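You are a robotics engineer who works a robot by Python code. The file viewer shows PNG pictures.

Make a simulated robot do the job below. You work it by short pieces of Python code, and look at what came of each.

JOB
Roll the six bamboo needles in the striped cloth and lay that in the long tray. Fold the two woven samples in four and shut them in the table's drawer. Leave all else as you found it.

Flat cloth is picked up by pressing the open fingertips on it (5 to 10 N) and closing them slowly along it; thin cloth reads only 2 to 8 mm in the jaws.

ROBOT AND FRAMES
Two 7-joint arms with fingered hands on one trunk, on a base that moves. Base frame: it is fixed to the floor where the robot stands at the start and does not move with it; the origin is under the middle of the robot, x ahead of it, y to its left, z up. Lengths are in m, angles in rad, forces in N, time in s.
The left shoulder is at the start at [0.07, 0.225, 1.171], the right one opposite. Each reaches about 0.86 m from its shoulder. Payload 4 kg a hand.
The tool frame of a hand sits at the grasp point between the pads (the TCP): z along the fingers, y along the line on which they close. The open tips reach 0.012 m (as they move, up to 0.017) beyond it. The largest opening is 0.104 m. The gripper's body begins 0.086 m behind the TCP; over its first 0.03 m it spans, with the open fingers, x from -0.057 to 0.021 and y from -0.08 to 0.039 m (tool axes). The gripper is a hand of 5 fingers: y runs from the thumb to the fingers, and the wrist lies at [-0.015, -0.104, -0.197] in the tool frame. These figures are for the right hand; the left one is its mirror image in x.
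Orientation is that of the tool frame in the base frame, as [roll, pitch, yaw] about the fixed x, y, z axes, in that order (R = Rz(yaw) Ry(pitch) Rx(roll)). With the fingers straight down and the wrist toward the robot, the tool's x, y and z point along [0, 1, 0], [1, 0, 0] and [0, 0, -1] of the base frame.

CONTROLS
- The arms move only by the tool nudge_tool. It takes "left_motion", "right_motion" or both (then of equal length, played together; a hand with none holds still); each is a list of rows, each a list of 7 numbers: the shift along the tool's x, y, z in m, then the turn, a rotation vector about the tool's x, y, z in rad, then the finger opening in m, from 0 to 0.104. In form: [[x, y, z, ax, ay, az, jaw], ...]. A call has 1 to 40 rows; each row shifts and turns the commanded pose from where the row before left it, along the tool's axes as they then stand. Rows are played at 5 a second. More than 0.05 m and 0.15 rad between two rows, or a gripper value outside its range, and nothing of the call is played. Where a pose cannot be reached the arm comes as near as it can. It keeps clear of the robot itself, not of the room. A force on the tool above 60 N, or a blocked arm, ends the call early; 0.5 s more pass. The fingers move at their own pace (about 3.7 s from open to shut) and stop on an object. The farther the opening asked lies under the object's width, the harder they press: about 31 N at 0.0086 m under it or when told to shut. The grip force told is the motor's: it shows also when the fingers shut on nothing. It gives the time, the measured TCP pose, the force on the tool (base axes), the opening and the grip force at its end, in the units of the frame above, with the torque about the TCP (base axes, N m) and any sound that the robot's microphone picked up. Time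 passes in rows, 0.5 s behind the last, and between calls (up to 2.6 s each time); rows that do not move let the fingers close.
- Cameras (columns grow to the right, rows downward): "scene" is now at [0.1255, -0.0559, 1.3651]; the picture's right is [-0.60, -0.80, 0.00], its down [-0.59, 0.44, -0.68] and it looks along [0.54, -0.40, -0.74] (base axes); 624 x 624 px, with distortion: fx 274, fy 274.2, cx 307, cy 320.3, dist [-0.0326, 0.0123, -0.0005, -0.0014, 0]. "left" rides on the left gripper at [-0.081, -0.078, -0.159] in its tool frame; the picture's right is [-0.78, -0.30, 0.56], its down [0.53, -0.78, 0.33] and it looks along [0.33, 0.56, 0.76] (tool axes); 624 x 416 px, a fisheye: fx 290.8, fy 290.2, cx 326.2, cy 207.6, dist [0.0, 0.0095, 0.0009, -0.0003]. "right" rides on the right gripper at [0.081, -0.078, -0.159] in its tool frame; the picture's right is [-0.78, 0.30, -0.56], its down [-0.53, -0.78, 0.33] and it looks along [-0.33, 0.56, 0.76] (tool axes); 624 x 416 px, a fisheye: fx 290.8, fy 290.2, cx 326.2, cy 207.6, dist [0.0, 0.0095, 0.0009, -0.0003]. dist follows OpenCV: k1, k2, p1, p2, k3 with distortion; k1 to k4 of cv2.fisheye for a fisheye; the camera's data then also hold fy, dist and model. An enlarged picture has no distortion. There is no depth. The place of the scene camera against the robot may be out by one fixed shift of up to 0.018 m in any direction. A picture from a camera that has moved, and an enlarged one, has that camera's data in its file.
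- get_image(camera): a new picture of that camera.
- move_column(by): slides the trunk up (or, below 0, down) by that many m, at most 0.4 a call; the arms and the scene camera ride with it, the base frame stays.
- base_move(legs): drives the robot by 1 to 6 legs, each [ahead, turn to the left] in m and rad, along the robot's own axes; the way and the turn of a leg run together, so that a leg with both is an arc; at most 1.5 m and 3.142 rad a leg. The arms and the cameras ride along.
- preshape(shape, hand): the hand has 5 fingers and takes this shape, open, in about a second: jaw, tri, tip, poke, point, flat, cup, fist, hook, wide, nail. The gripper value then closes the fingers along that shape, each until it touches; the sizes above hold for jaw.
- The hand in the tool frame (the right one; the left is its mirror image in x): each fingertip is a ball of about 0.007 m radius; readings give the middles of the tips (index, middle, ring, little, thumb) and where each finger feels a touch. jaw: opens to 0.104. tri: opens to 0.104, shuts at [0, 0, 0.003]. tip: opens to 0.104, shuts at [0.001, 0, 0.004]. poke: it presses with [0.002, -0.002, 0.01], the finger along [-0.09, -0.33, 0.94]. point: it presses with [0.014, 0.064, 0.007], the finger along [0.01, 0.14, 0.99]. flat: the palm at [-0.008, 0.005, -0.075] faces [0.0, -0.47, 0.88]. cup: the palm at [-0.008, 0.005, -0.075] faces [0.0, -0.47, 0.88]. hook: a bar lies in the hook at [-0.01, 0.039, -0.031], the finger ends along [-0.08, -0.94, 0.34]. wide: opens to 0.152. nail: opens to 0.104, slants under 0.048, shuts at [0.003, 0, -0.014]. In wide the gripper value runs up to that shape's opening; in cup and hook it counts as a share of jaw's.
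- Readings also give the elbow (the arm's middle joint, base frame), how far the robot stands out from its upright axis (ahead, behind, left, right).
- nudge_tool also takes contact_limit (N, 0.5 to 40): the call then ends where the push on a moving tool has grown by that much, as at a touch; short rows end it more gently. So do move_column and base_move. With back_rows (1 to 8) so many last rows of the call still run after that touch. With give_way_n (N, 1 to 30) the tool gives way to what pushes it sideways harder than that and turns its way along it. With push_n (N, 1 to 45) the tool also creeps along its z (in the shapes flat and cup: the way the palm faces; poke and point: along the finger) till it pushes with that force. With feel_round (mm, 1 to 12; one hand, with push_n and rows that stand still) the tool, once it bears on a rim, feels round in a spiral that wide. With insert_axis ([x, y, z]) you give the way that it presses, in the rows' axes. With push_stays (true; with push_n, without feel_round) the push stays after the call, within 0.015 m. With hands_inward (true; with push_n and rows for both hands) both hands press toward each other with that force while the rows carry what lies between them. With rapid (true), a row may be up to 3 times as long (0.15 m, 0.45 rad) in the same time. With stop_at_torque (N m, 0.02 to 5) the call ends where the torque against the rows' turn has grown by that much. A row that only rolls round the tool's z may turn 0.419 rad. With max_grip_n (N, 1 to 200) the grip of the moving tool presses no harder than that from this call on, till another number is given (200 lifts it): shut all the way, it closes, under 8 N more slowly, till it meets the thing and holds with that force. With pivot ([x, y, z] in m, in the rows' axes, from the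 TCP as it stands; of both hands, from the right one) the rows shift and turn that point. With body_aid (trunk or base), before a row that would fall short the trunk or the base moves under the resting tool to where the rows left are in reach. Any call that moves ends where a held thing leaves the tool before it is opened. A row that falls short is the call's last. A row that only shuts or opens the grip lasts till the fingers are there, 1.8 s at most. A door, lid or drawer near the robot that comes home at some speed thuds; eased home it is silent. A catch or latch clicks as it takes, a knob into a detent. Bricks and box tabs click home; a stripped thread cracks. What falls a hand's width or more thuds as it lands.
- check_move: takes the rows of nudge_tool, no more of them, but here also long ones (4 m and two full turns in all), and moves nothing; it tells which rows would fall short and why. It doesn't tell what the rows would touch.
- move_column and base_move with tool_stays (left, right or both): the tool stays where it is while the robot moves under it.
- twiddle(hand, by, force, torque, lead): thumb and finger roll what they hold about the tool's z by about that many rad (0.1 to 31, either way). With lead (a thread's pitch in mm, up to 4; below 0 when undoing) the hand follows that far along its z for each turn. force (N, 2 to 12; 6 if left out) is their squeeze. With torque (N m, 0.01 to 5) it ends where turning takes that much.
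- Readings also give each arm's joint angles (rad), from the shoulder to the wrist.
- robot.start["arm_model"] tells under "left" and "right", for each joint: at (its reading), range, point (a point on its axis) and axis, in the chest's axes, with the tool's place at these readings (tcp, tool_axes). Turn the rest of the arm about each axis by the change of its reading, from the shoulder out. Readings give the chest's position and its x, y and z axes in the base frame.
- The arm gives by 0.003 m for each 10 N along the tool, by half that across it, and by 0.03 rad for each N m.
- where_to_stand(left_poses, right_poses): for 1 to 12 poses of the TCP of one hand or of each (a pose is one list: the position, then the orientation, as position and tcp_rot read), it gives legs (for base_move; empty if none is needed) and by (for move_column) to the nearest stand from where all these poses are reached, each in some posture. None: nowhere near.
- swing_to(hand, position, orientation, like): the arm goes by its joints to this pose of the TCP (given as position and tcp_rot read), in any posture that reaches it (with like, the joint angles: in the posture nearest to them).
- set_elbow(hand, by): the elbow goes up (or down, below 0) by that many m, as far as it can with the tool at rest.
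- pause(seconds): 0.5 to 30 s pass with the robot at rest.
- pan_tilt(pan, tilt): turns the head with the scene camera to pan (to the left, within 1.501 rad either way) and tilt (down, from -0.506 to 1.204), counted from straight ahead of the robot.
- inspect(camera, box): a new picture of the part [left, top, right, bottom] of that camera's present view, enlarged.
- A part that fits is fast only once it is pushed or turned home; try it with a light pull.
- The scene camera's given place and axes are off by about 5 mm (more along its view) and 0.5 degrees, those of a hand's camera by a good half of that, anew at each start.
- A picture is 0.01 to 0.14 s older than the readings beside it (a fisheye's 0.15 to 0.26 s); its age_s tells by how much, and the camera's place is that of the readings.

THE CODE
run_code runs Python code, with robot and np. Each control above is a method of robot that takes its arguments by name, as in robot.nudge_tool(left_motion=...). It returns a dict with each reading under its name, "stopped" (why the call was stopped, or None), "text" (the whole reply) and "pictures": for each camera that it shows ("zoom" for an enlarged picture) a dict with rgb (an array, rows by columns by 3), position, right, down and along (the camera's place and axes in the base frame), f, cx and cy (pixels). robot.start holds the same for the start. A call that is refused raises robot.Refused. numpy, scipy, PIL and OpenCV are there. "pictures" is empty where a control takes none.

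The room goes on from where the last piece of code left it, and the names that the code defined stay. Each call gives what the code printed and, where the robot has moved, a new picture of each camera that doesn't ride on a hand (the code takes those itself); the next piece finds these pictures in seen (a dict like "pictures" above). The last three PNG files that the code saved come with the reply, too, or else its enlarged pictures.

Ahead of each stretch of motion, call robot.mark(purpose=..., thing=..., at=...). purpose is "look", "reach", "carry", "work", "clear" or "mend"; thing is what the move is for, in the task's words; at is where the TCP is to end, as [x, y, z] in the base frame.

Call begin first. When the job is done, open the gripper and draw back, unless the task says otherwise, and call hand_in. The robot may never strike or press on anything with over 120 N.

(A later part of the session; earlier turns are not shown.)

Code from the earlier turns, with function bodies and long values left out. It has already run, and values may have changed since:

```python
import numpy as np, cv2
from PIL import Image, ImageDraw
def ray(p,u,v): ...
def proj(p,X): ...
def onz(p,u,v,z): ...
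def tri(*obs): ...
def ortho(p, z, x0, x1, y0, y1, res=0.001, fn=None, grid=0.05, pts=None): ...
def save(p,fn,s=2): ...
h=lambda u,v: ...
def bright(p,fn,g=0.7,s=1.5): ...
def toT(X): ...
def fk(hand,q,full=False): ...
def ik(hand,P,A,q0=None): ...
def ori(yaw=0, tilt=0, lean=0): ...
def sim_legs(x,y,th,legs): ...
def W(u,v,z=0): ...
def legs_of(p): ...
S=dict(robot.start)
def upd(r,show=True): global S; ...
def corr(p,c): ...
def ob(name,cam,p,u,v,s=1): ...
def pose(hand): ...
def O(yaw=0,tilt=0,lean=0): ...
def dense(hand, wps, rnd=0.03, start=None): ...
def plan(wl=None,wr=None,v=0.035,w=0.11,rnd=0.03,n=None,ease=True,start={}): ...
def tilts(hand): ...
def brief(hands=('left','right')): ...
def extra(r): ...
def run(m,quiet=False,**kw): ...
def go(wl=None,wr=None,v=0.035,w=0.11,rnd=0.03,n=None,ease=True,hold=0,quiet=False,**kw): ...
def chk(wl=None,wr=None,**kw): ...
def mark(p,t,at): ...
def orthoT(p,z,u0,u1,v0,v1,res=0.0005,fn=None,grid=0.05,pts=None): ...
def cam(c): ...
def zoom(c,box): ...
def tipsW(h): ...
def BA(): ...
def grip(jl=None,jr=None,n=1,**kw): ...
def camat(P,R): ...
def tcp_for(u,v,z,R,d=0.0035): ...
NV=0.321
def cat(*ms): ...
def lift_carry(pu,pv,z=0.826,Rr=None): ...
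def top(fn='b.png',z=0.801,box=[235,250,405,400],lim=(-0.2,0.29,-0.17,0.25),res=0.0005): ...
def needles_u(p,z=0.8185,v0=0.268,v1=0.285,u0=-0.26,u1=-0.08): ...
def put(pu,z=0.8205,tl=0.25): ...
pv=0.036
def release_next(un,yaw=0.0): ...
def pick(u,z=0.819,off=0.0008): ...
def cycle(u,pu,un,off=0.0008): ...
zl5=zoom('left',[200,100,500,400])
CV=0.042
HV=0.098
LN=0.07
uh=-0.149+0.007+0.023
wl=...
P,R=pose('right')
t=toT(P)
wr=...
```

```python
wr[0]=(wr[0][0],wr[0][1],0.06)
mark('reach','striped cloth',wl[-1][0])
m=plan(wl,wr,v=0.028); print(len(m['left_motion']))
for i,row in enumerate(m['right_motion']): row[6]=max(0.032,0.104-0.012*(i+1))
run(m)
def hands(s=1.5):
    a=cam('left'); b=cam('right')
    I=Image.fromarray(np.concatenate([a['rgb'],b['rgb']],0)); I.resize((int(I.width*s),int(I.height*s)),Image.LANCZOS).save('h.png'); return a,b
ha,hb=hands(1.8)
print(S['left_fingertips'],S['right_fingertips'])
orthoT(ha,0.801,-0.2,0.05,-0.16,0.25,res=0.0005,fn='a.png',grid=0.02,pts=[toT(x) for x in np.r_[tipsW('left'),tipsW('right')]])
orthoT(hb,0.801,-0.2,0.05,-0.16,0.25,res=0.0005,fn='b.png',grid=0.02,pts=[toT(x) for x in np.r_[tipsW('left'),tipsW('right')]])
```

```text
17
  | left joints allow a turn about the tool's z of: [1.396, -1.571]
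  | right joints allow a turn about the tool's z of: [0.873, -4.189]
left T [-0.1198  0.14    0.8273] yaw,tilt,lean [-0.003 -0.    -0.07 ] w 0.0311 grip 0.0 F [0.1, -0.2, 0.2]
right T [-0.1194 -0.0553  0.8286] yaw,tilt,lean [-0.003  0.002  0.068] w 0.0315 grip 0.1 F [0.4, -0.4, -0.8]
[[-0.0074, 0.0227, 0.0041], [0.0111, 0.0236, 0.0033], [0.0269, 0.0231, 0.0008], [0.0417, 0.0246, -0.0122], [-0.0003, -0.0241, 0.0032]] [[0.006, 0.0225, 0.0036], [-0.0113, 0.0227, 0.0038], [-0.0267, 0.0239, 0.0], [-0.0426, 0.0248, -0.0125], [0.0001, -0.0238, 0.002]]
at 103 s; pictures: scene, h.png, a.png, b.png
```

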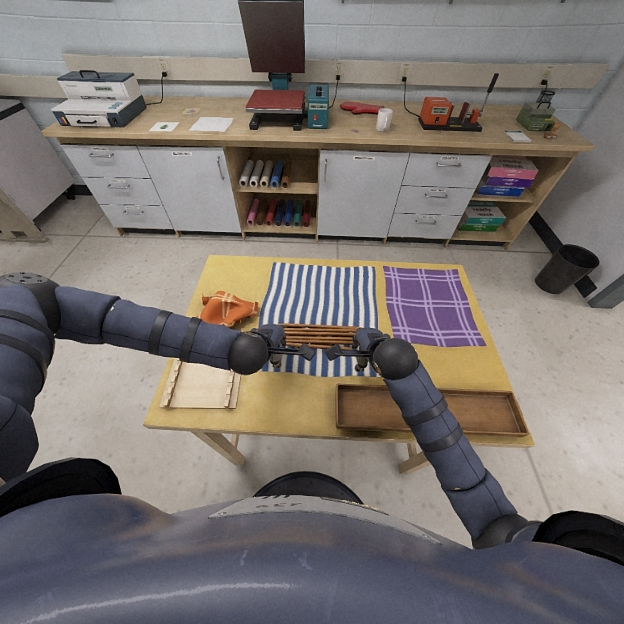

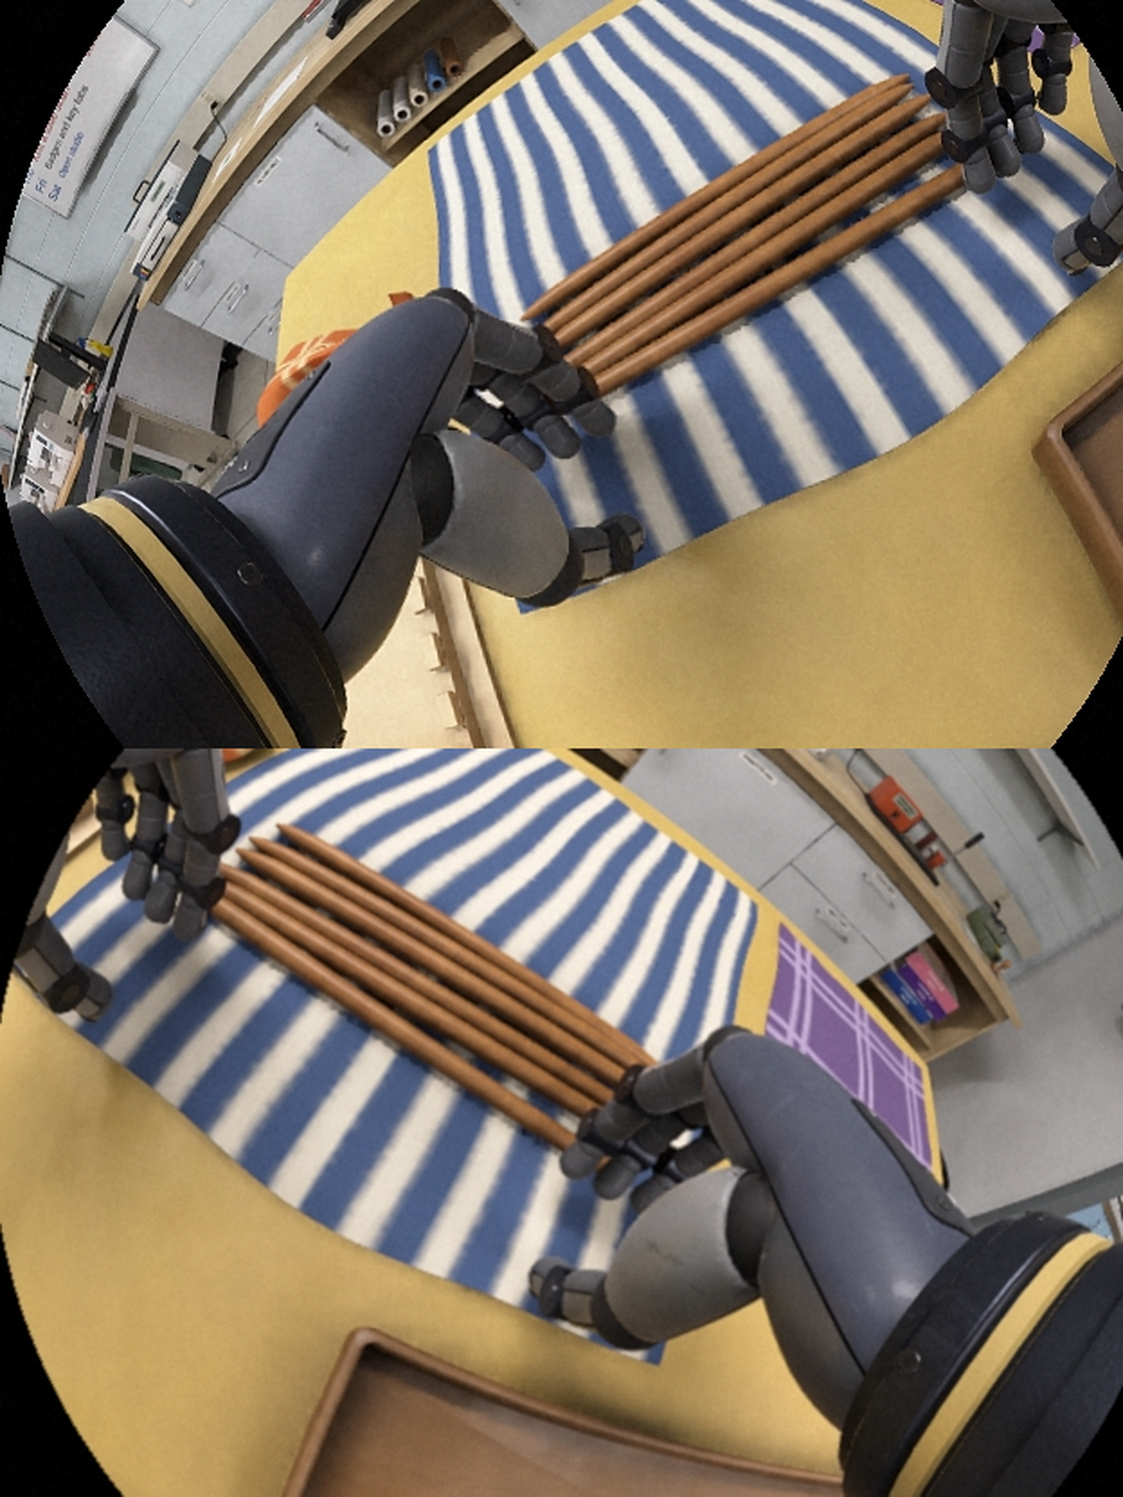

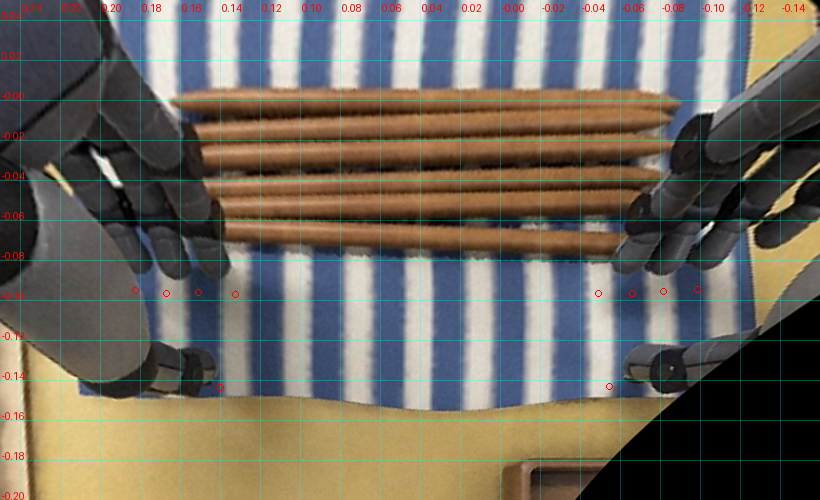

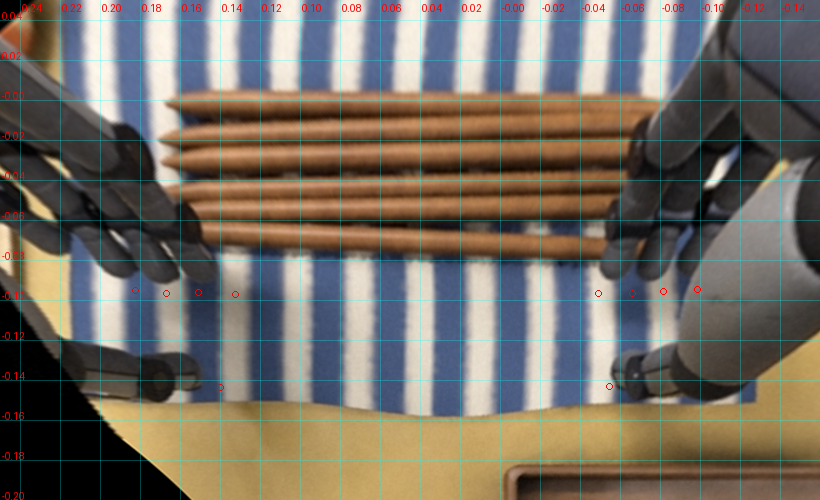

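```python
uh=-0.118
go([(W(uh,CV+HV,0.8135),O(0,0,-LN),0.032)],[(W(uh,CV-HV,0.8135),O(0,0,LN),0.032)],v=0.006,ease=False,quiet=True)
def pinch_rows(j0,n=8,shift=0.0,pre=3,post=2):
    return [[0,0,0,0,0,0,j0]]*pre+[[0,shift/n,0,0,0,0,max(0.0,j0*(1-(i+1)/n))] for i in range(n)]+[[0,0,0,0,0,0,0.0]]*post
mark('work','striped cloth',W(uh+0.012,CV+HV,0.811))
rows=pinch_rows(0.032,8,0.012)
run({'left_motion':rows,'right_motion':rows},push_n=6,max_grip_n=20)
print(S['left_fingertips'],S['right_fingertips'])
ha,hb=hands(1.8)
```

```text
| left_mean force: [-0.29, -0.26, 7.16]
  | right_mean force: [-0.85, -0.65, 4.38]
  | left joints allow a turn about the tool's z of: [6.283, -1.745]
  | right joints allow a turn about the tool's z of: [0.698, -4.014]
left T [-0.1043  0.1389  0.8133] yaw,tilt,lean [ 0.002 -0.007 -0.068] w 0.0 grip 16.5 F [0.4, -1.1, 6.4]
right T [-0.1062 -0.0559  0.8098] yaw,tilt,lean [ 0.006 -0.006  0.07 ] w 0.0073 grip 0.0 F [-1.0, -0.3, 4.9]
[[-0.0067, 0.0046, 0.0047], [0.011, 0.0026, 0.0039], [0.0274, 0.0003, -0.0002], [0.0419, 0.0021, -0.0122], [0.0009, -0.0055, 0.0037]] [[0.0057, 0.0082, 0.0036], [-0.0113, 0.0078, 0.0012], [-0.0273, 0.0078, 0.0004], [-0.0428, 0.0101, -0.0117], [0.0001, 0.0027, -0.0011]]
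at 108 s; pictures: scene, h.png
```

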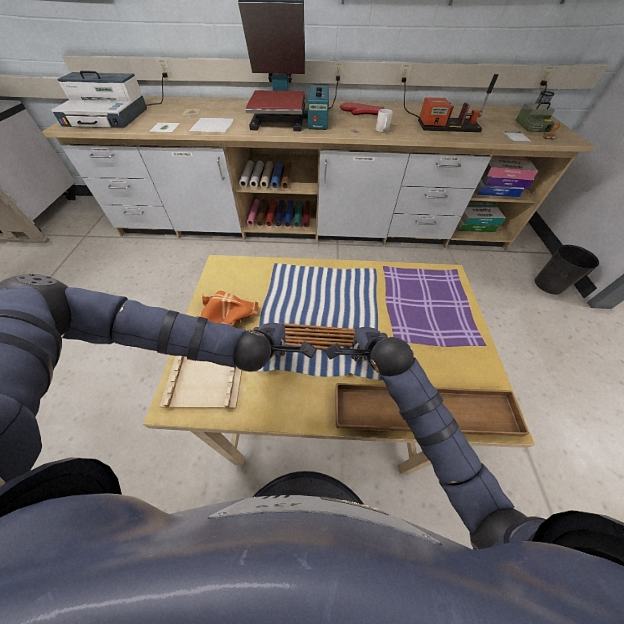

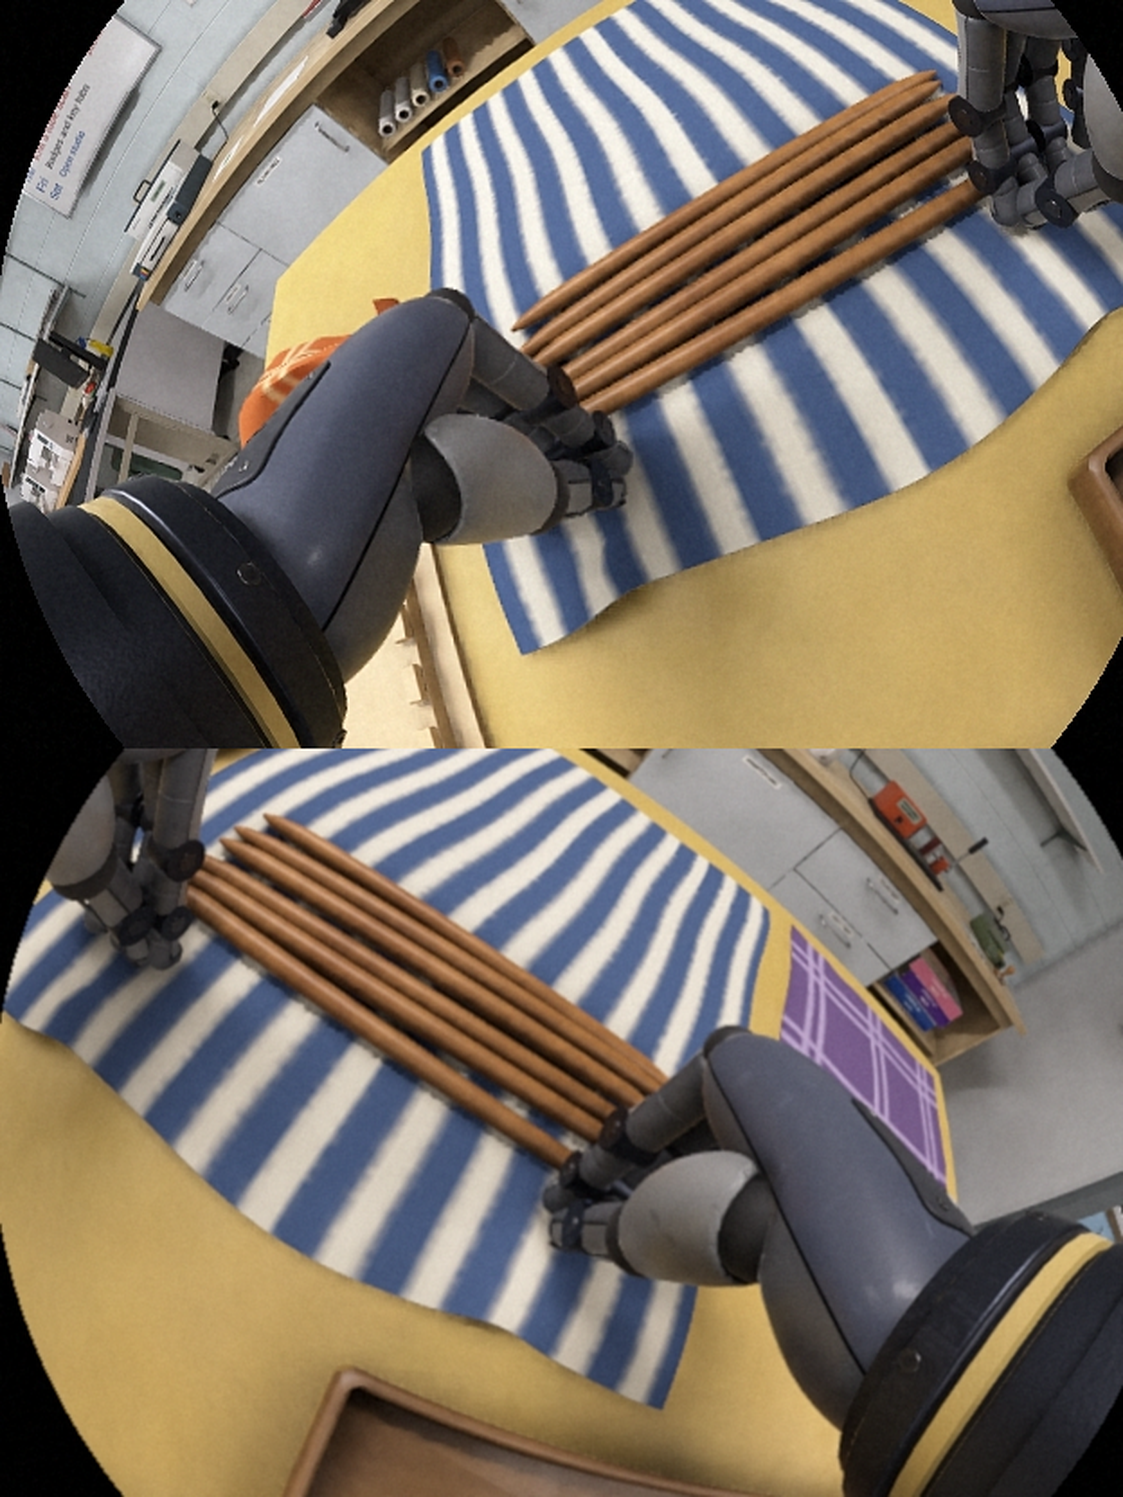

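```python
a=zoom('left',[250,200,420,380]); save(a,'a.png',1.5)
b=zoom('right',[230,200,400,380]); save(b,'b.png',1.5)
c=zoom('scene',[240,320,400,400]); save(c,'c.png',2)
```

```text
at 113 s; pictures: a.png, b.png, c.png
```

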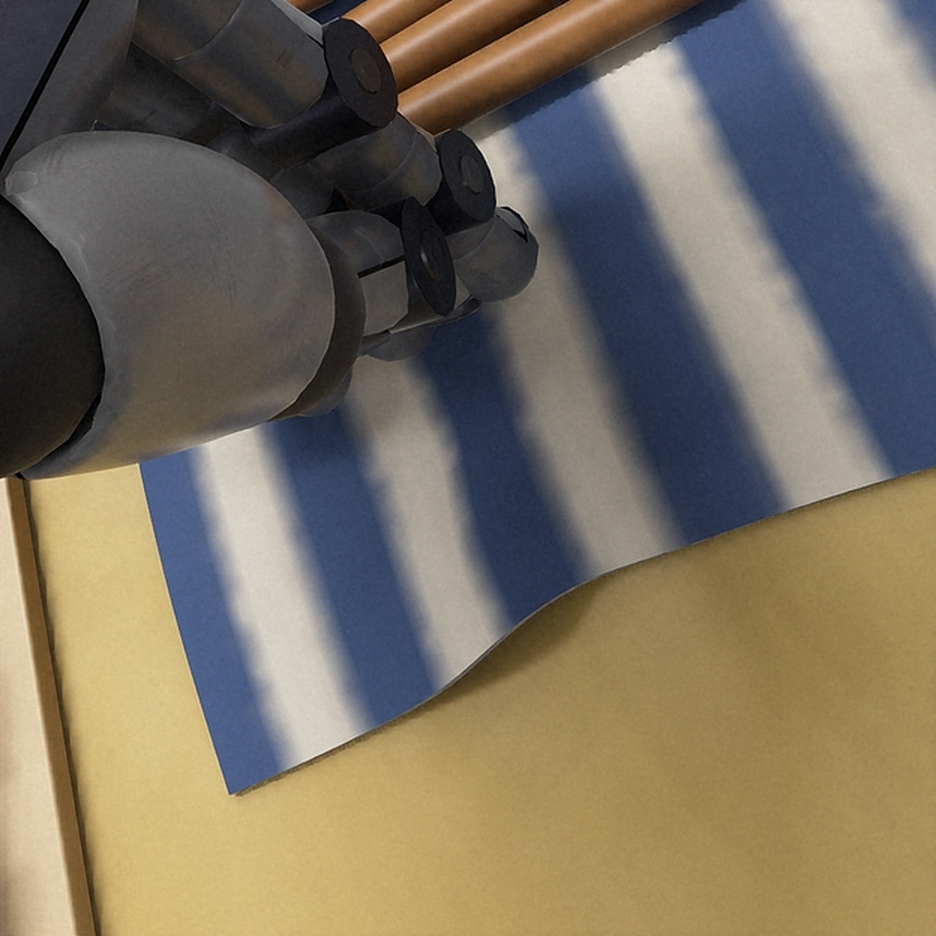

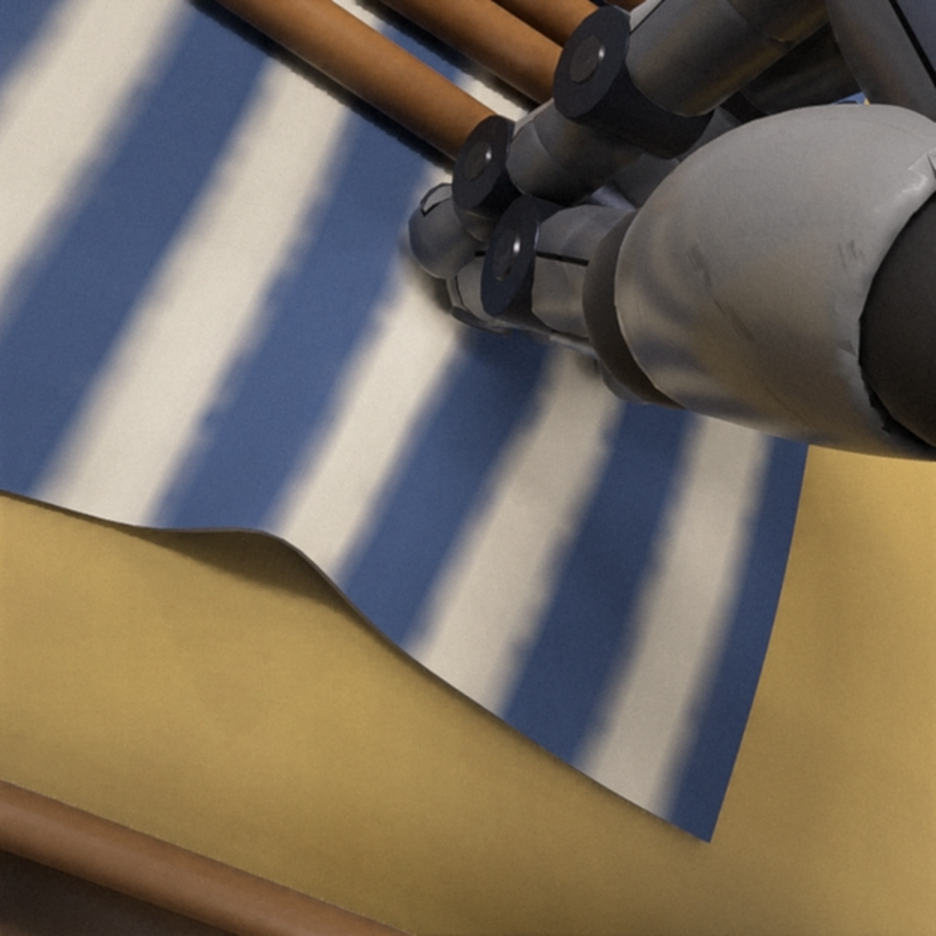

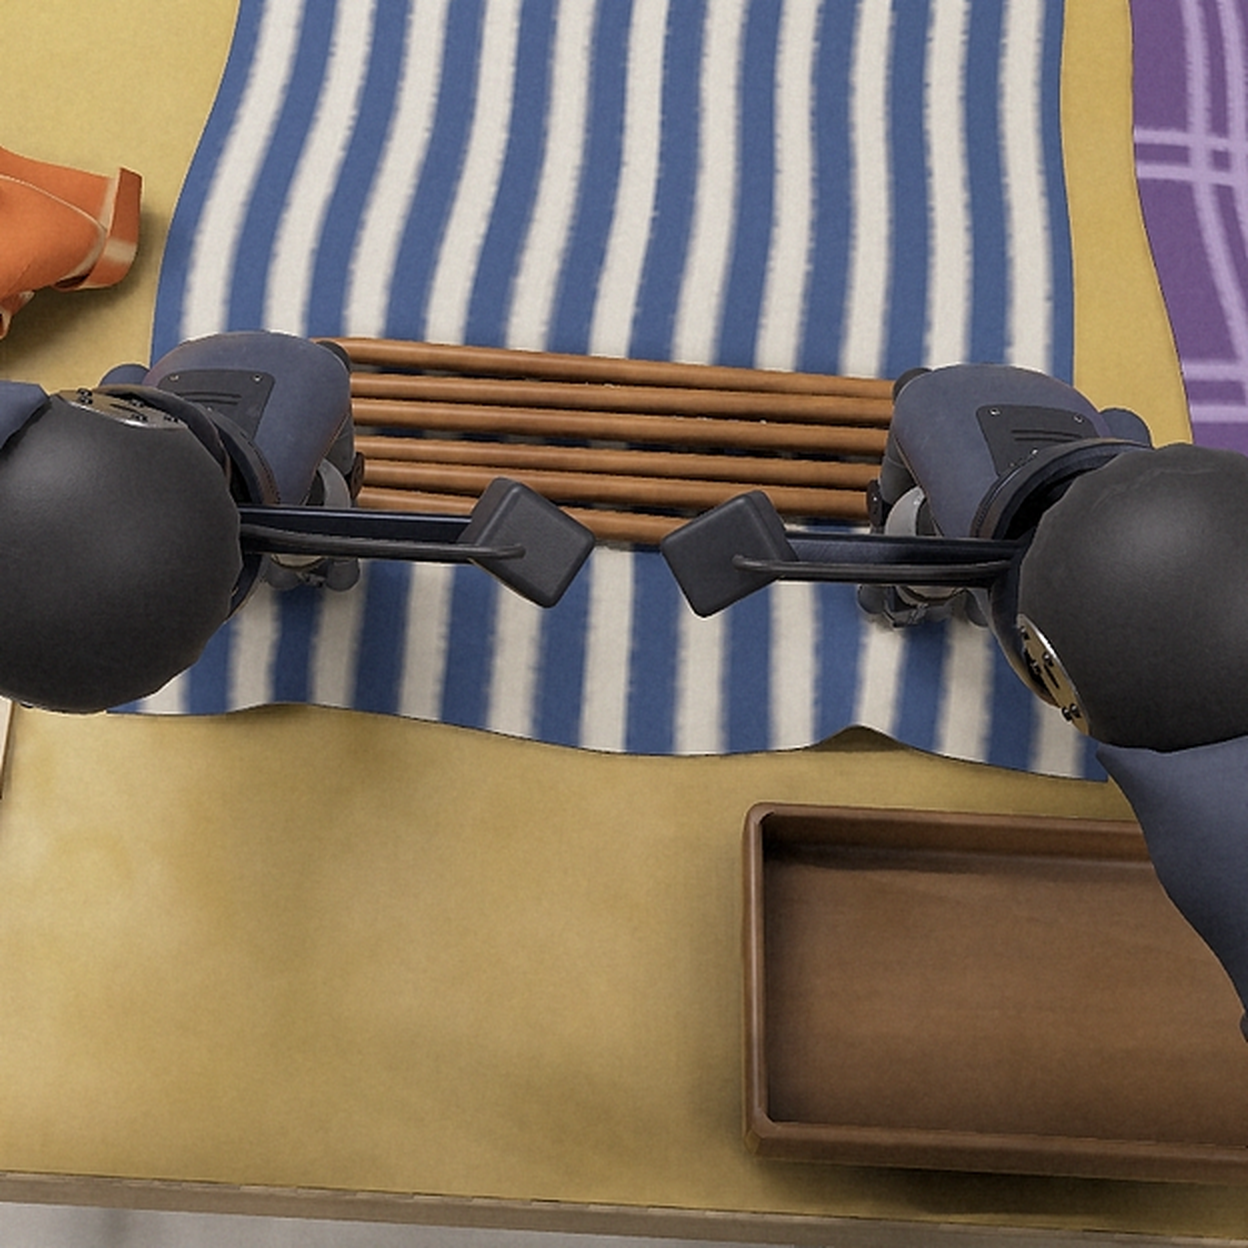

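```python
orthoT(cam('left'),0.801,-0.2,0.05,-0.16,0.25,res=0.0005,fn='a.png',grid=0.02)
orthoT(cam('right'),0.801,-0.2,0.05,-0.16,0.25,res=0.0005,fn='b.png',grid=0.02)
r=upd(robot.get_image(camera='left')); print(r.keys())
```

```text
dict_keys(['stopped', 'text', 'taken', 'pictures'])
at 117 s; pictures: a.png, b.png
```

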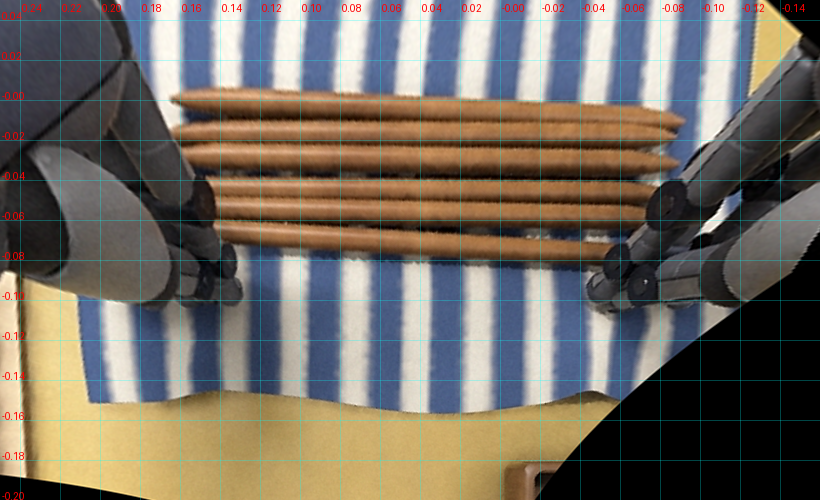

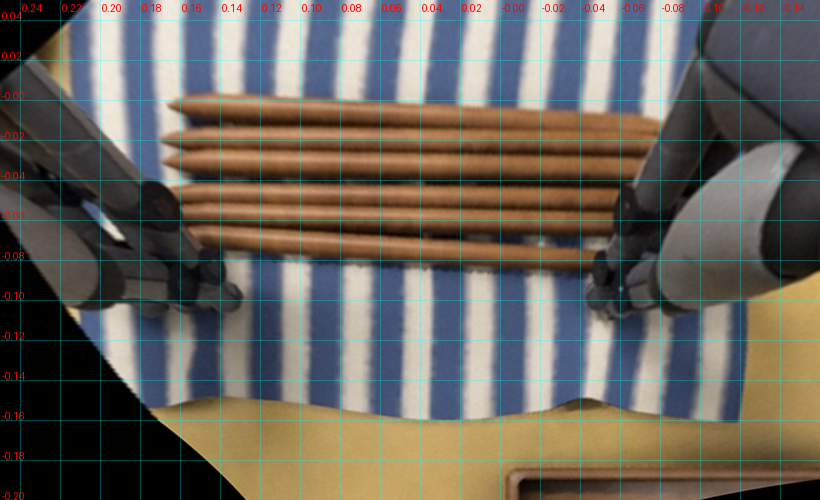

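```python
mark('mend','striped cloth',W(-0.114,CV+HV,0.813))
Rl=O(0,-0.08,-0.04); Rr=O(0,-0.11,0.04)
go([(W(-0.106,CV+HV,0.821),O(0,-0.03,-LN),0.01),(W(-0.114,CV+HV,0.820),Rl,0.036),(W(-0.114,CV+HV,0.815),Rl,0.036)],
   [(W(-0.108,CV-HV,0.820),O(0,-0.03,LN),0.012),(W(-0.122,CV-HV,0.820),Rr,0.034),(W(-0.122,CV-HV,0.815),Rr,0.034)],n=9,rnd=0.003,ease=False)
def close_rows(j0,j1,n,shift,dt=0.0,pre=0,post=0):
    return [[0,0,0,0,0,0,j0]]*pre+[[0,shift/n,0,dt/n,0,0,j0+(j1-j0)*(i+1)/n] for i in range(n)]+[[0,0,0,0,0,0,j1]]*post
mark('work','striped cloth',W(-0.125,CV+HV,0.812))
run({'left_motion':close_rows(0.036,0.018,5,-0.008,-0.02,pre=4),'right_motion':close_rows(0.034,0.016,5,-0.008,-0.02,pre=4)},push_n=8,max_grip_n=30)
print(S['left_fingertips'],S['right_fingertips'])
a=zoom('left',[250,200,420,380]); save(a,'a.png',1.5)
b=zoom('right',[230,200,400,380]); save(b,'b.png',1.5)
ha,hb=hands(1.5)
```

```text
| left joints allow a turn about the tool's z of: [6.283, -1.571]
  | right joints allow a turn about the tool's z of: [0.698, -4.363]
left T [-0.1153  0.1402  0.8141] yaw,tilt,lean [-0.004 -0.072 -0.038] w 0.036 grip 0.0 F [0.3, 0.3, 7.9]
right T [-0.1224 -0.0559  0.814 ] yaw,tilt,lean [ 0.003 -0.105  0.045] w 0.0339 grip 0.0 F [1.4, -1.3, 3.1]
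  | left joints allow a turn about the tool's z of: [6.109, -1.571]
  | right joints allow a turn about the tool's z of: [0.698, -4.712]
left T [-0.1231  0.1411  0.8113] yaw,tilt,lean [ 0.002 -0.1   -0.038] w 0.0199 grip 11.6 F [1.0, 0.0, 2.7]
right T [-0.1293 -0.0559  0.8084] yaw,tilt,lean [-0.003 -0.133  0.041] w 0.015 grip 14.8 F [0.6, -0.8, 3.1]
[[-0.0055, 0.0137, 0.0038], [0.0111, 0.0169, 0.0026], [0.0271, 0.0159, -0.0004], [0.0417, 0.0169, -0.012], [-0.0013, -0.009, 0.0005]] [[0.0051, 0.0124, 0.0021], [-0.0101, 0.0116, 0.0022], [-0.0265, 0.0114, 0.0], [-0.0418, 0.0142, -0.0122], [0.0017, 0.0024, -0.0025]]
at 122 s; pictures: scene, a.png, b.png, h.png
```

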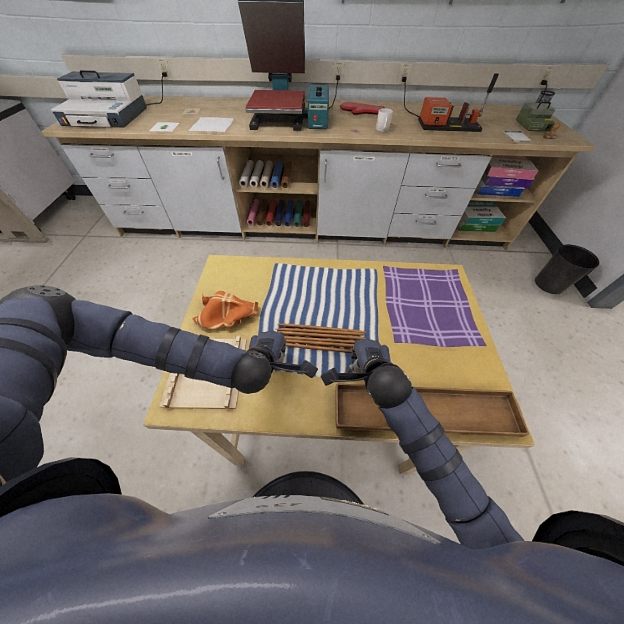

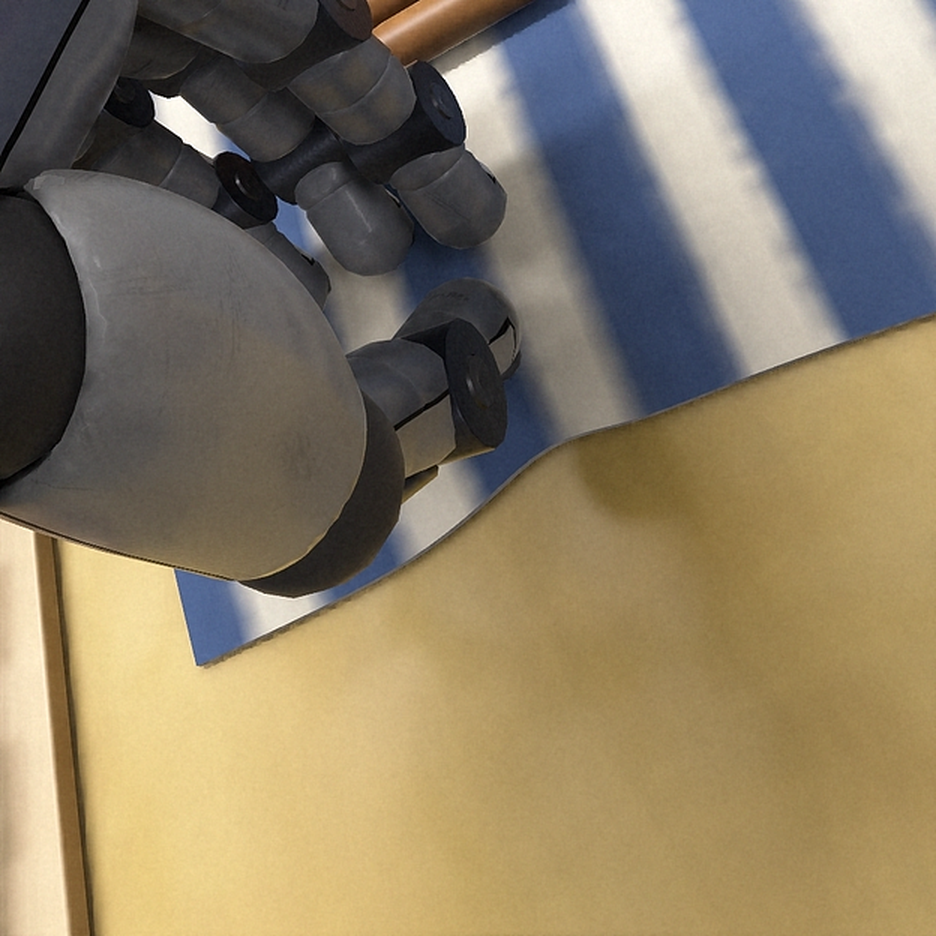

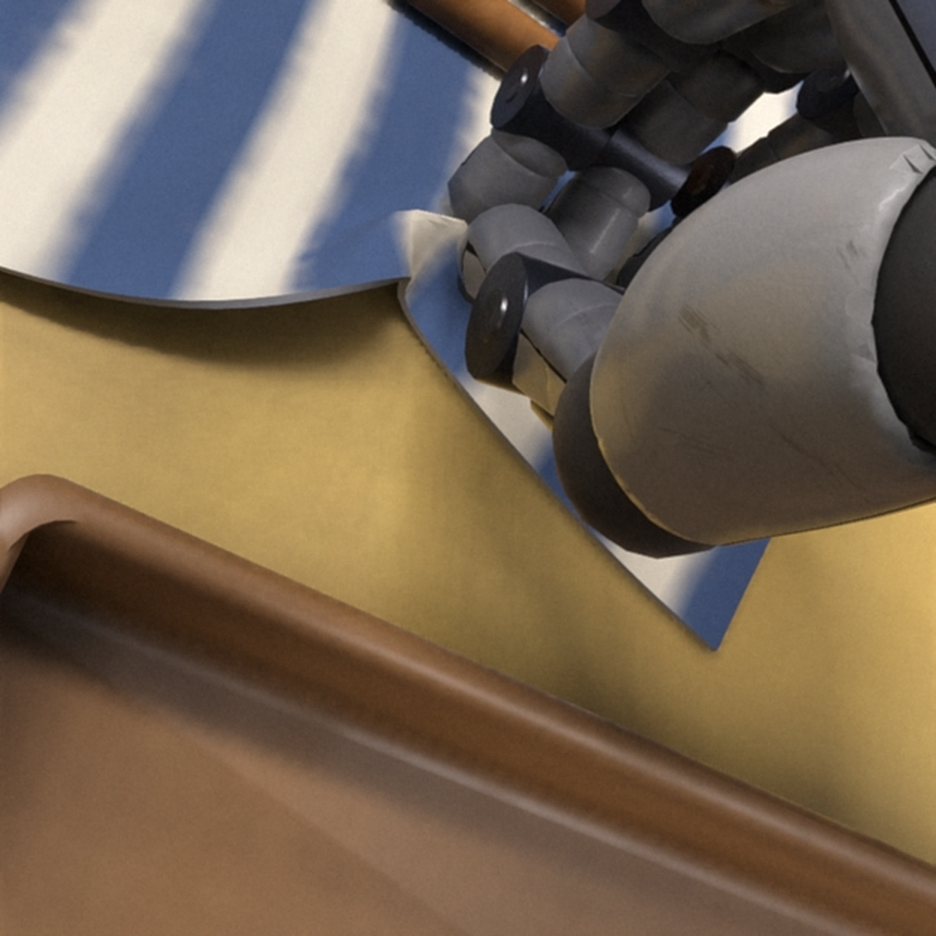

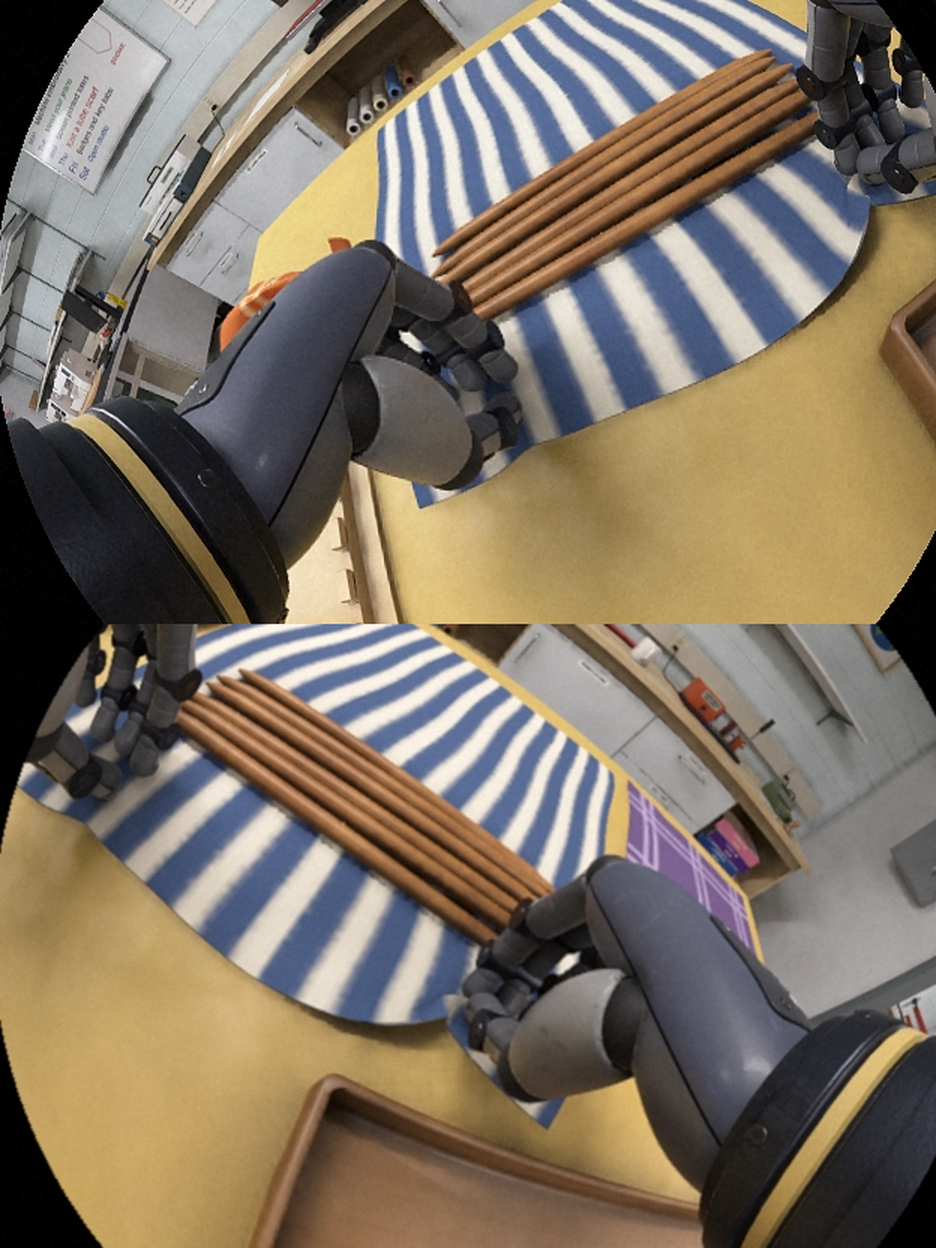

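```python
a=zoom('left',[500,50,624,190]); save(a,'a.png',1.5)
b=zoom('right',[0,40,130,180]); save(b,'b.png',1.3)
c=zoom('scene',[240,320,400,400]); save(c,'c.png',1.6)
```

```text
at 122 s; pictures: a.png, b.png, c.png
```

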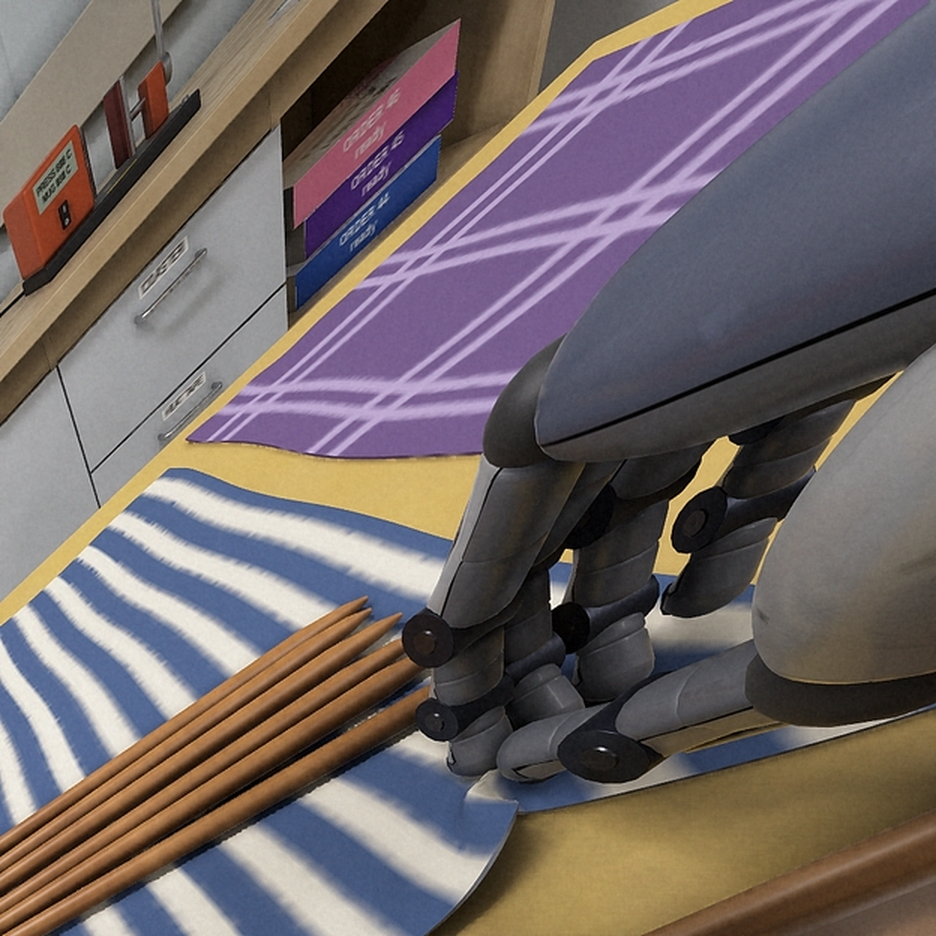

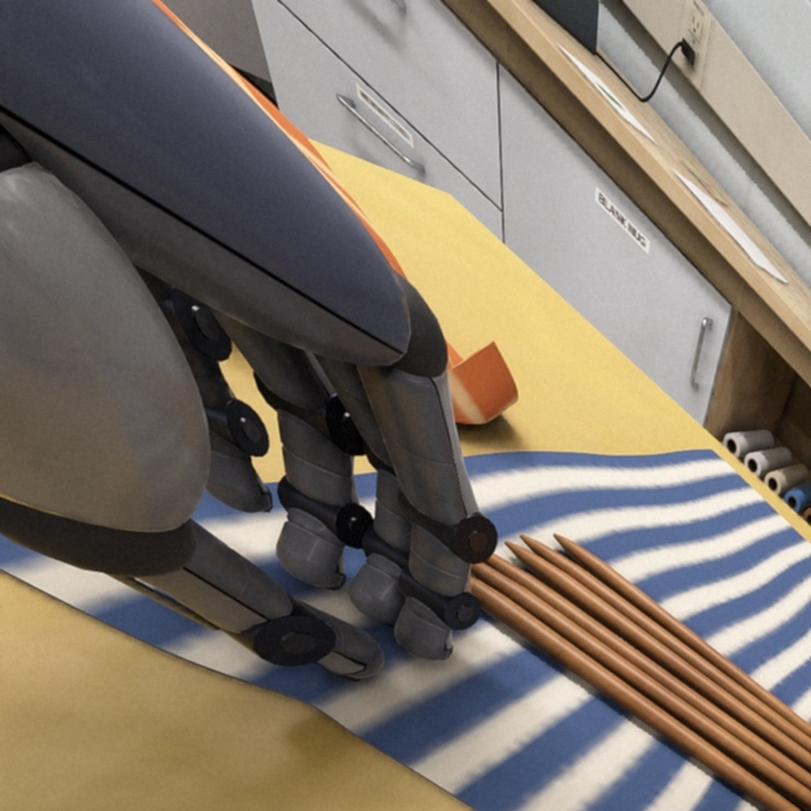

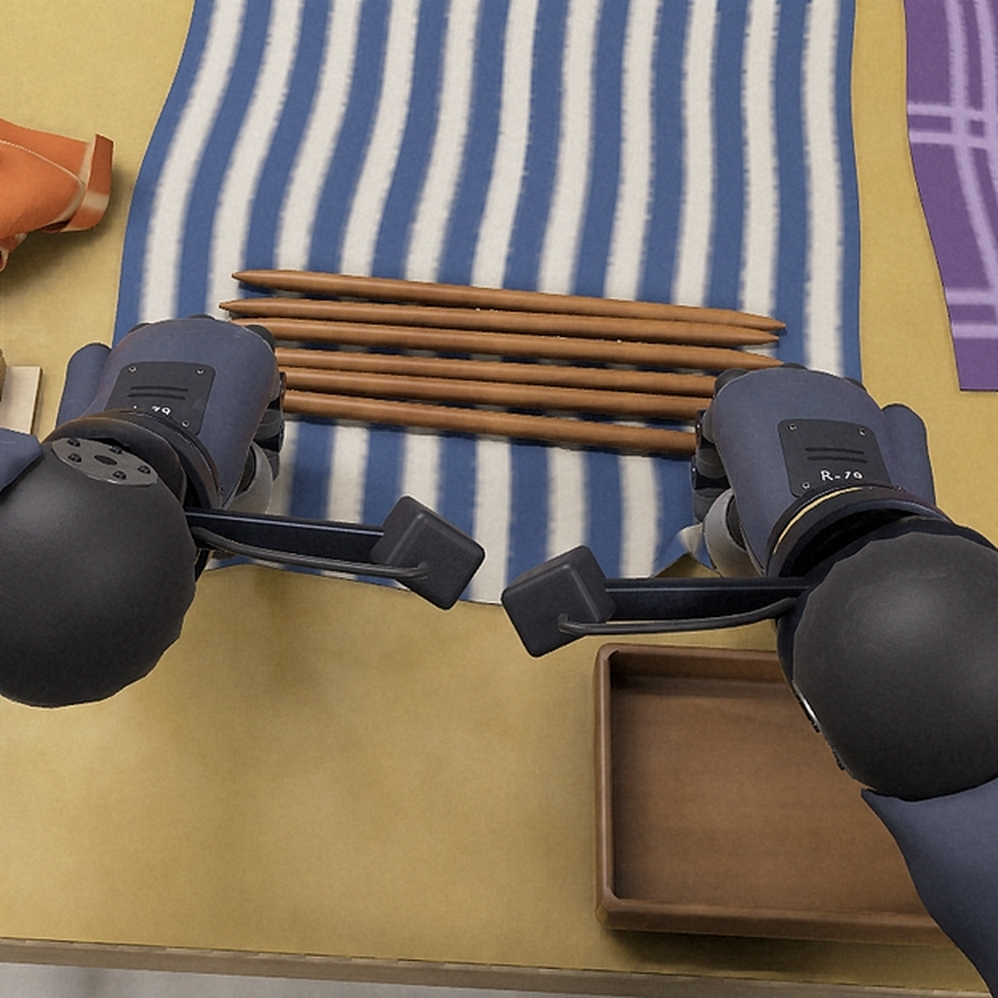

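```python
bR=zoom('right',[230,200,400,380])
print(toT(tri((bR,398/1.5,282/1.5),(a,518/1.5,808/1.5))[0]),tri((bR,398/1.5,282/1.5),(a,518/1.5,808/1.5))[1])
print(toT(tri((bR,398/1.5,282/1.5),(a,518/1.5,808/1.5),(c,700/1.6,558/1.6))[0]))
print('ridge top',toT(tri((bR,415/1.5,210/1.5),(a,490/1.5,772/1.5))[0]))
print('needle tips',toT(onz(c,786/1.6,328/1.6,0.806)),toT(onz(c,232/1.6,275/1.6,0.806)))
print([toT(x) for x in tipsW('right')])
orthoT(cam('left'),0.801,-0.2,0.05,-0.16,0.25,res=0.0005,fn='a.png',grid=0.02)
orthoT(cam('right'),0.801,-0.2,0.05,-0.16,0.25,res=0.0005,fn='b.png',grid=0.02)
```

```text
[-0.1347 -0.0426  0.806 ] [0.0014, 0.0014]
[-0.1313 -0.0466  0.7993]
ridge top [-0.13   -0.0369  0.82  ]
needle tips [-0.0204 -0.0902  0.806 ] [-0.0048  0.1599  0.806 ]
[array([-0.1168, -0.0508,  0.8082]), array([-0.1176, -0.066 ,  0.8073]), array([-0.1181, -0.0825,  0.8088]), array([-0.117 , -0.0983,  0.8206]), array([-0.1273, -0.0543,  0.8113])]
at 122 s; pictures: a.png, b.png
```

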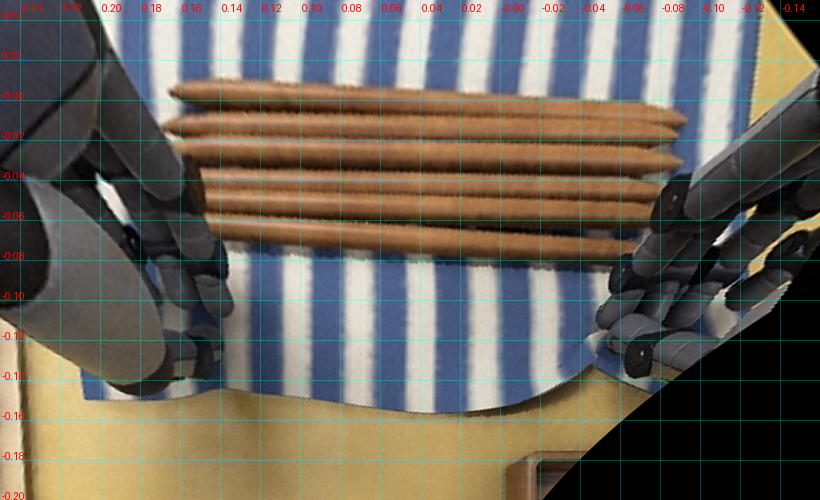

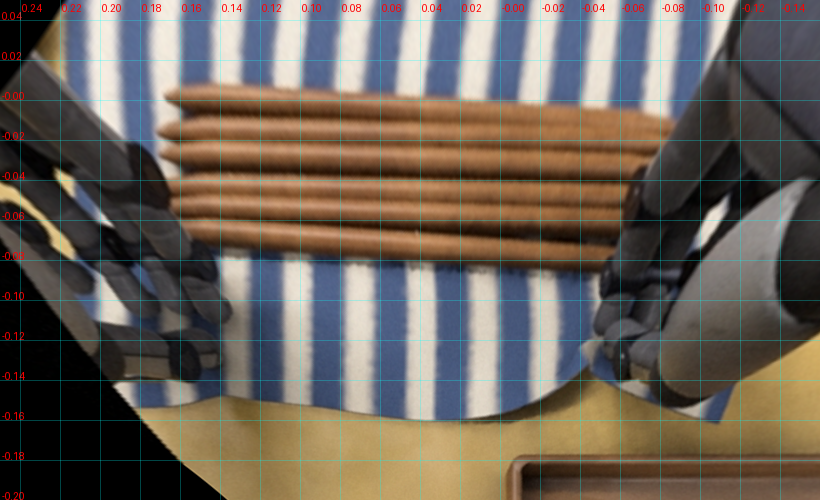

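```python
run({'right_motion':close_rows(0.016,0.0,4,-0.004,0.05,post=3)},max_grip_n=30)
print(S['right_fingertips'])
Pl,_=pose('left'); Pr,Rr=pose('right'); tl=toT(Pl); tr=toT(Pr)
go([(W(tl[0]-0.004,tl[1],0.83),O(0,-0.1,-0.04),0.03)],[(W(tr[0],tr[1],0.83),Rr,0.0)],n=4)
print(S['right_fingertips'])
a=zoom('left',[480,50,624,200]); save(a,'a.png',1.4)
b=zoom('right',[180,180,400,400]); save(b,'b.png',1.4)
ha,hb=hands(1.5)
```

```text
STOPPED: stopped in row 1 (left hand): the held thing left the tool; the commanded pose is now the measured one
  | right joints allow a turn about the tool's z of: [0.698, -4.712]
  | stopped in row 1 (left hand): the held thing left the tool; the commanded pose is now the measured one
right T [-0.1294 -0.0561  0.811 ] yaw,tilt,lean [-0.004 -0.123  0.04 ] w 0.0066 grip 2.7 F [0.4, -0.8, 2.0]
[[0.0063, 0.0094, 0.0032], [-0.0108, 0.0101, 0.0037], [-0.0278, 0.0059, 0.0003], [-0.0428, 0.0065, -0.0123], [0.0012, -0.0052, 0.0005]]
STOPPED: stopped in row 4 (right hand): the held thing left the tool; the commanded pose is now the measured one
  | left joints allow a turn about the tool's z of: [1.571, -1.396]
  | right joints allow a turn about the tool's z of: [0.698, -4.538]
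  | stopped in row 4 (right hand): the held thing left the tool; the commanded pose is now the measured one
left T [-0.126   0.1409  0.8266] yaw,tilt,lean [ 0.002 -0.098 -0.038] w 0.0301 grip 0.0 F [0.3, 0.0, -0.9]
right T [-0.1295 -0.056   0.8272] yaw,tilt,lean [-0.004 -0.121  0.04 ] w 0.0 grip 7.9 F [0.0, -1.0, -0.8]
[[0.0065, 0.008, 0.0054], [-0.0111, 0.004, 0.0031], [-0.0277, 0.0008, 0.0015], [-0.0427, 0.0029, -0.0126], [-0.0001, 0.0009, -0.0003]]
at 124 s; pictures: scene, a.png, b.png, h.png
```

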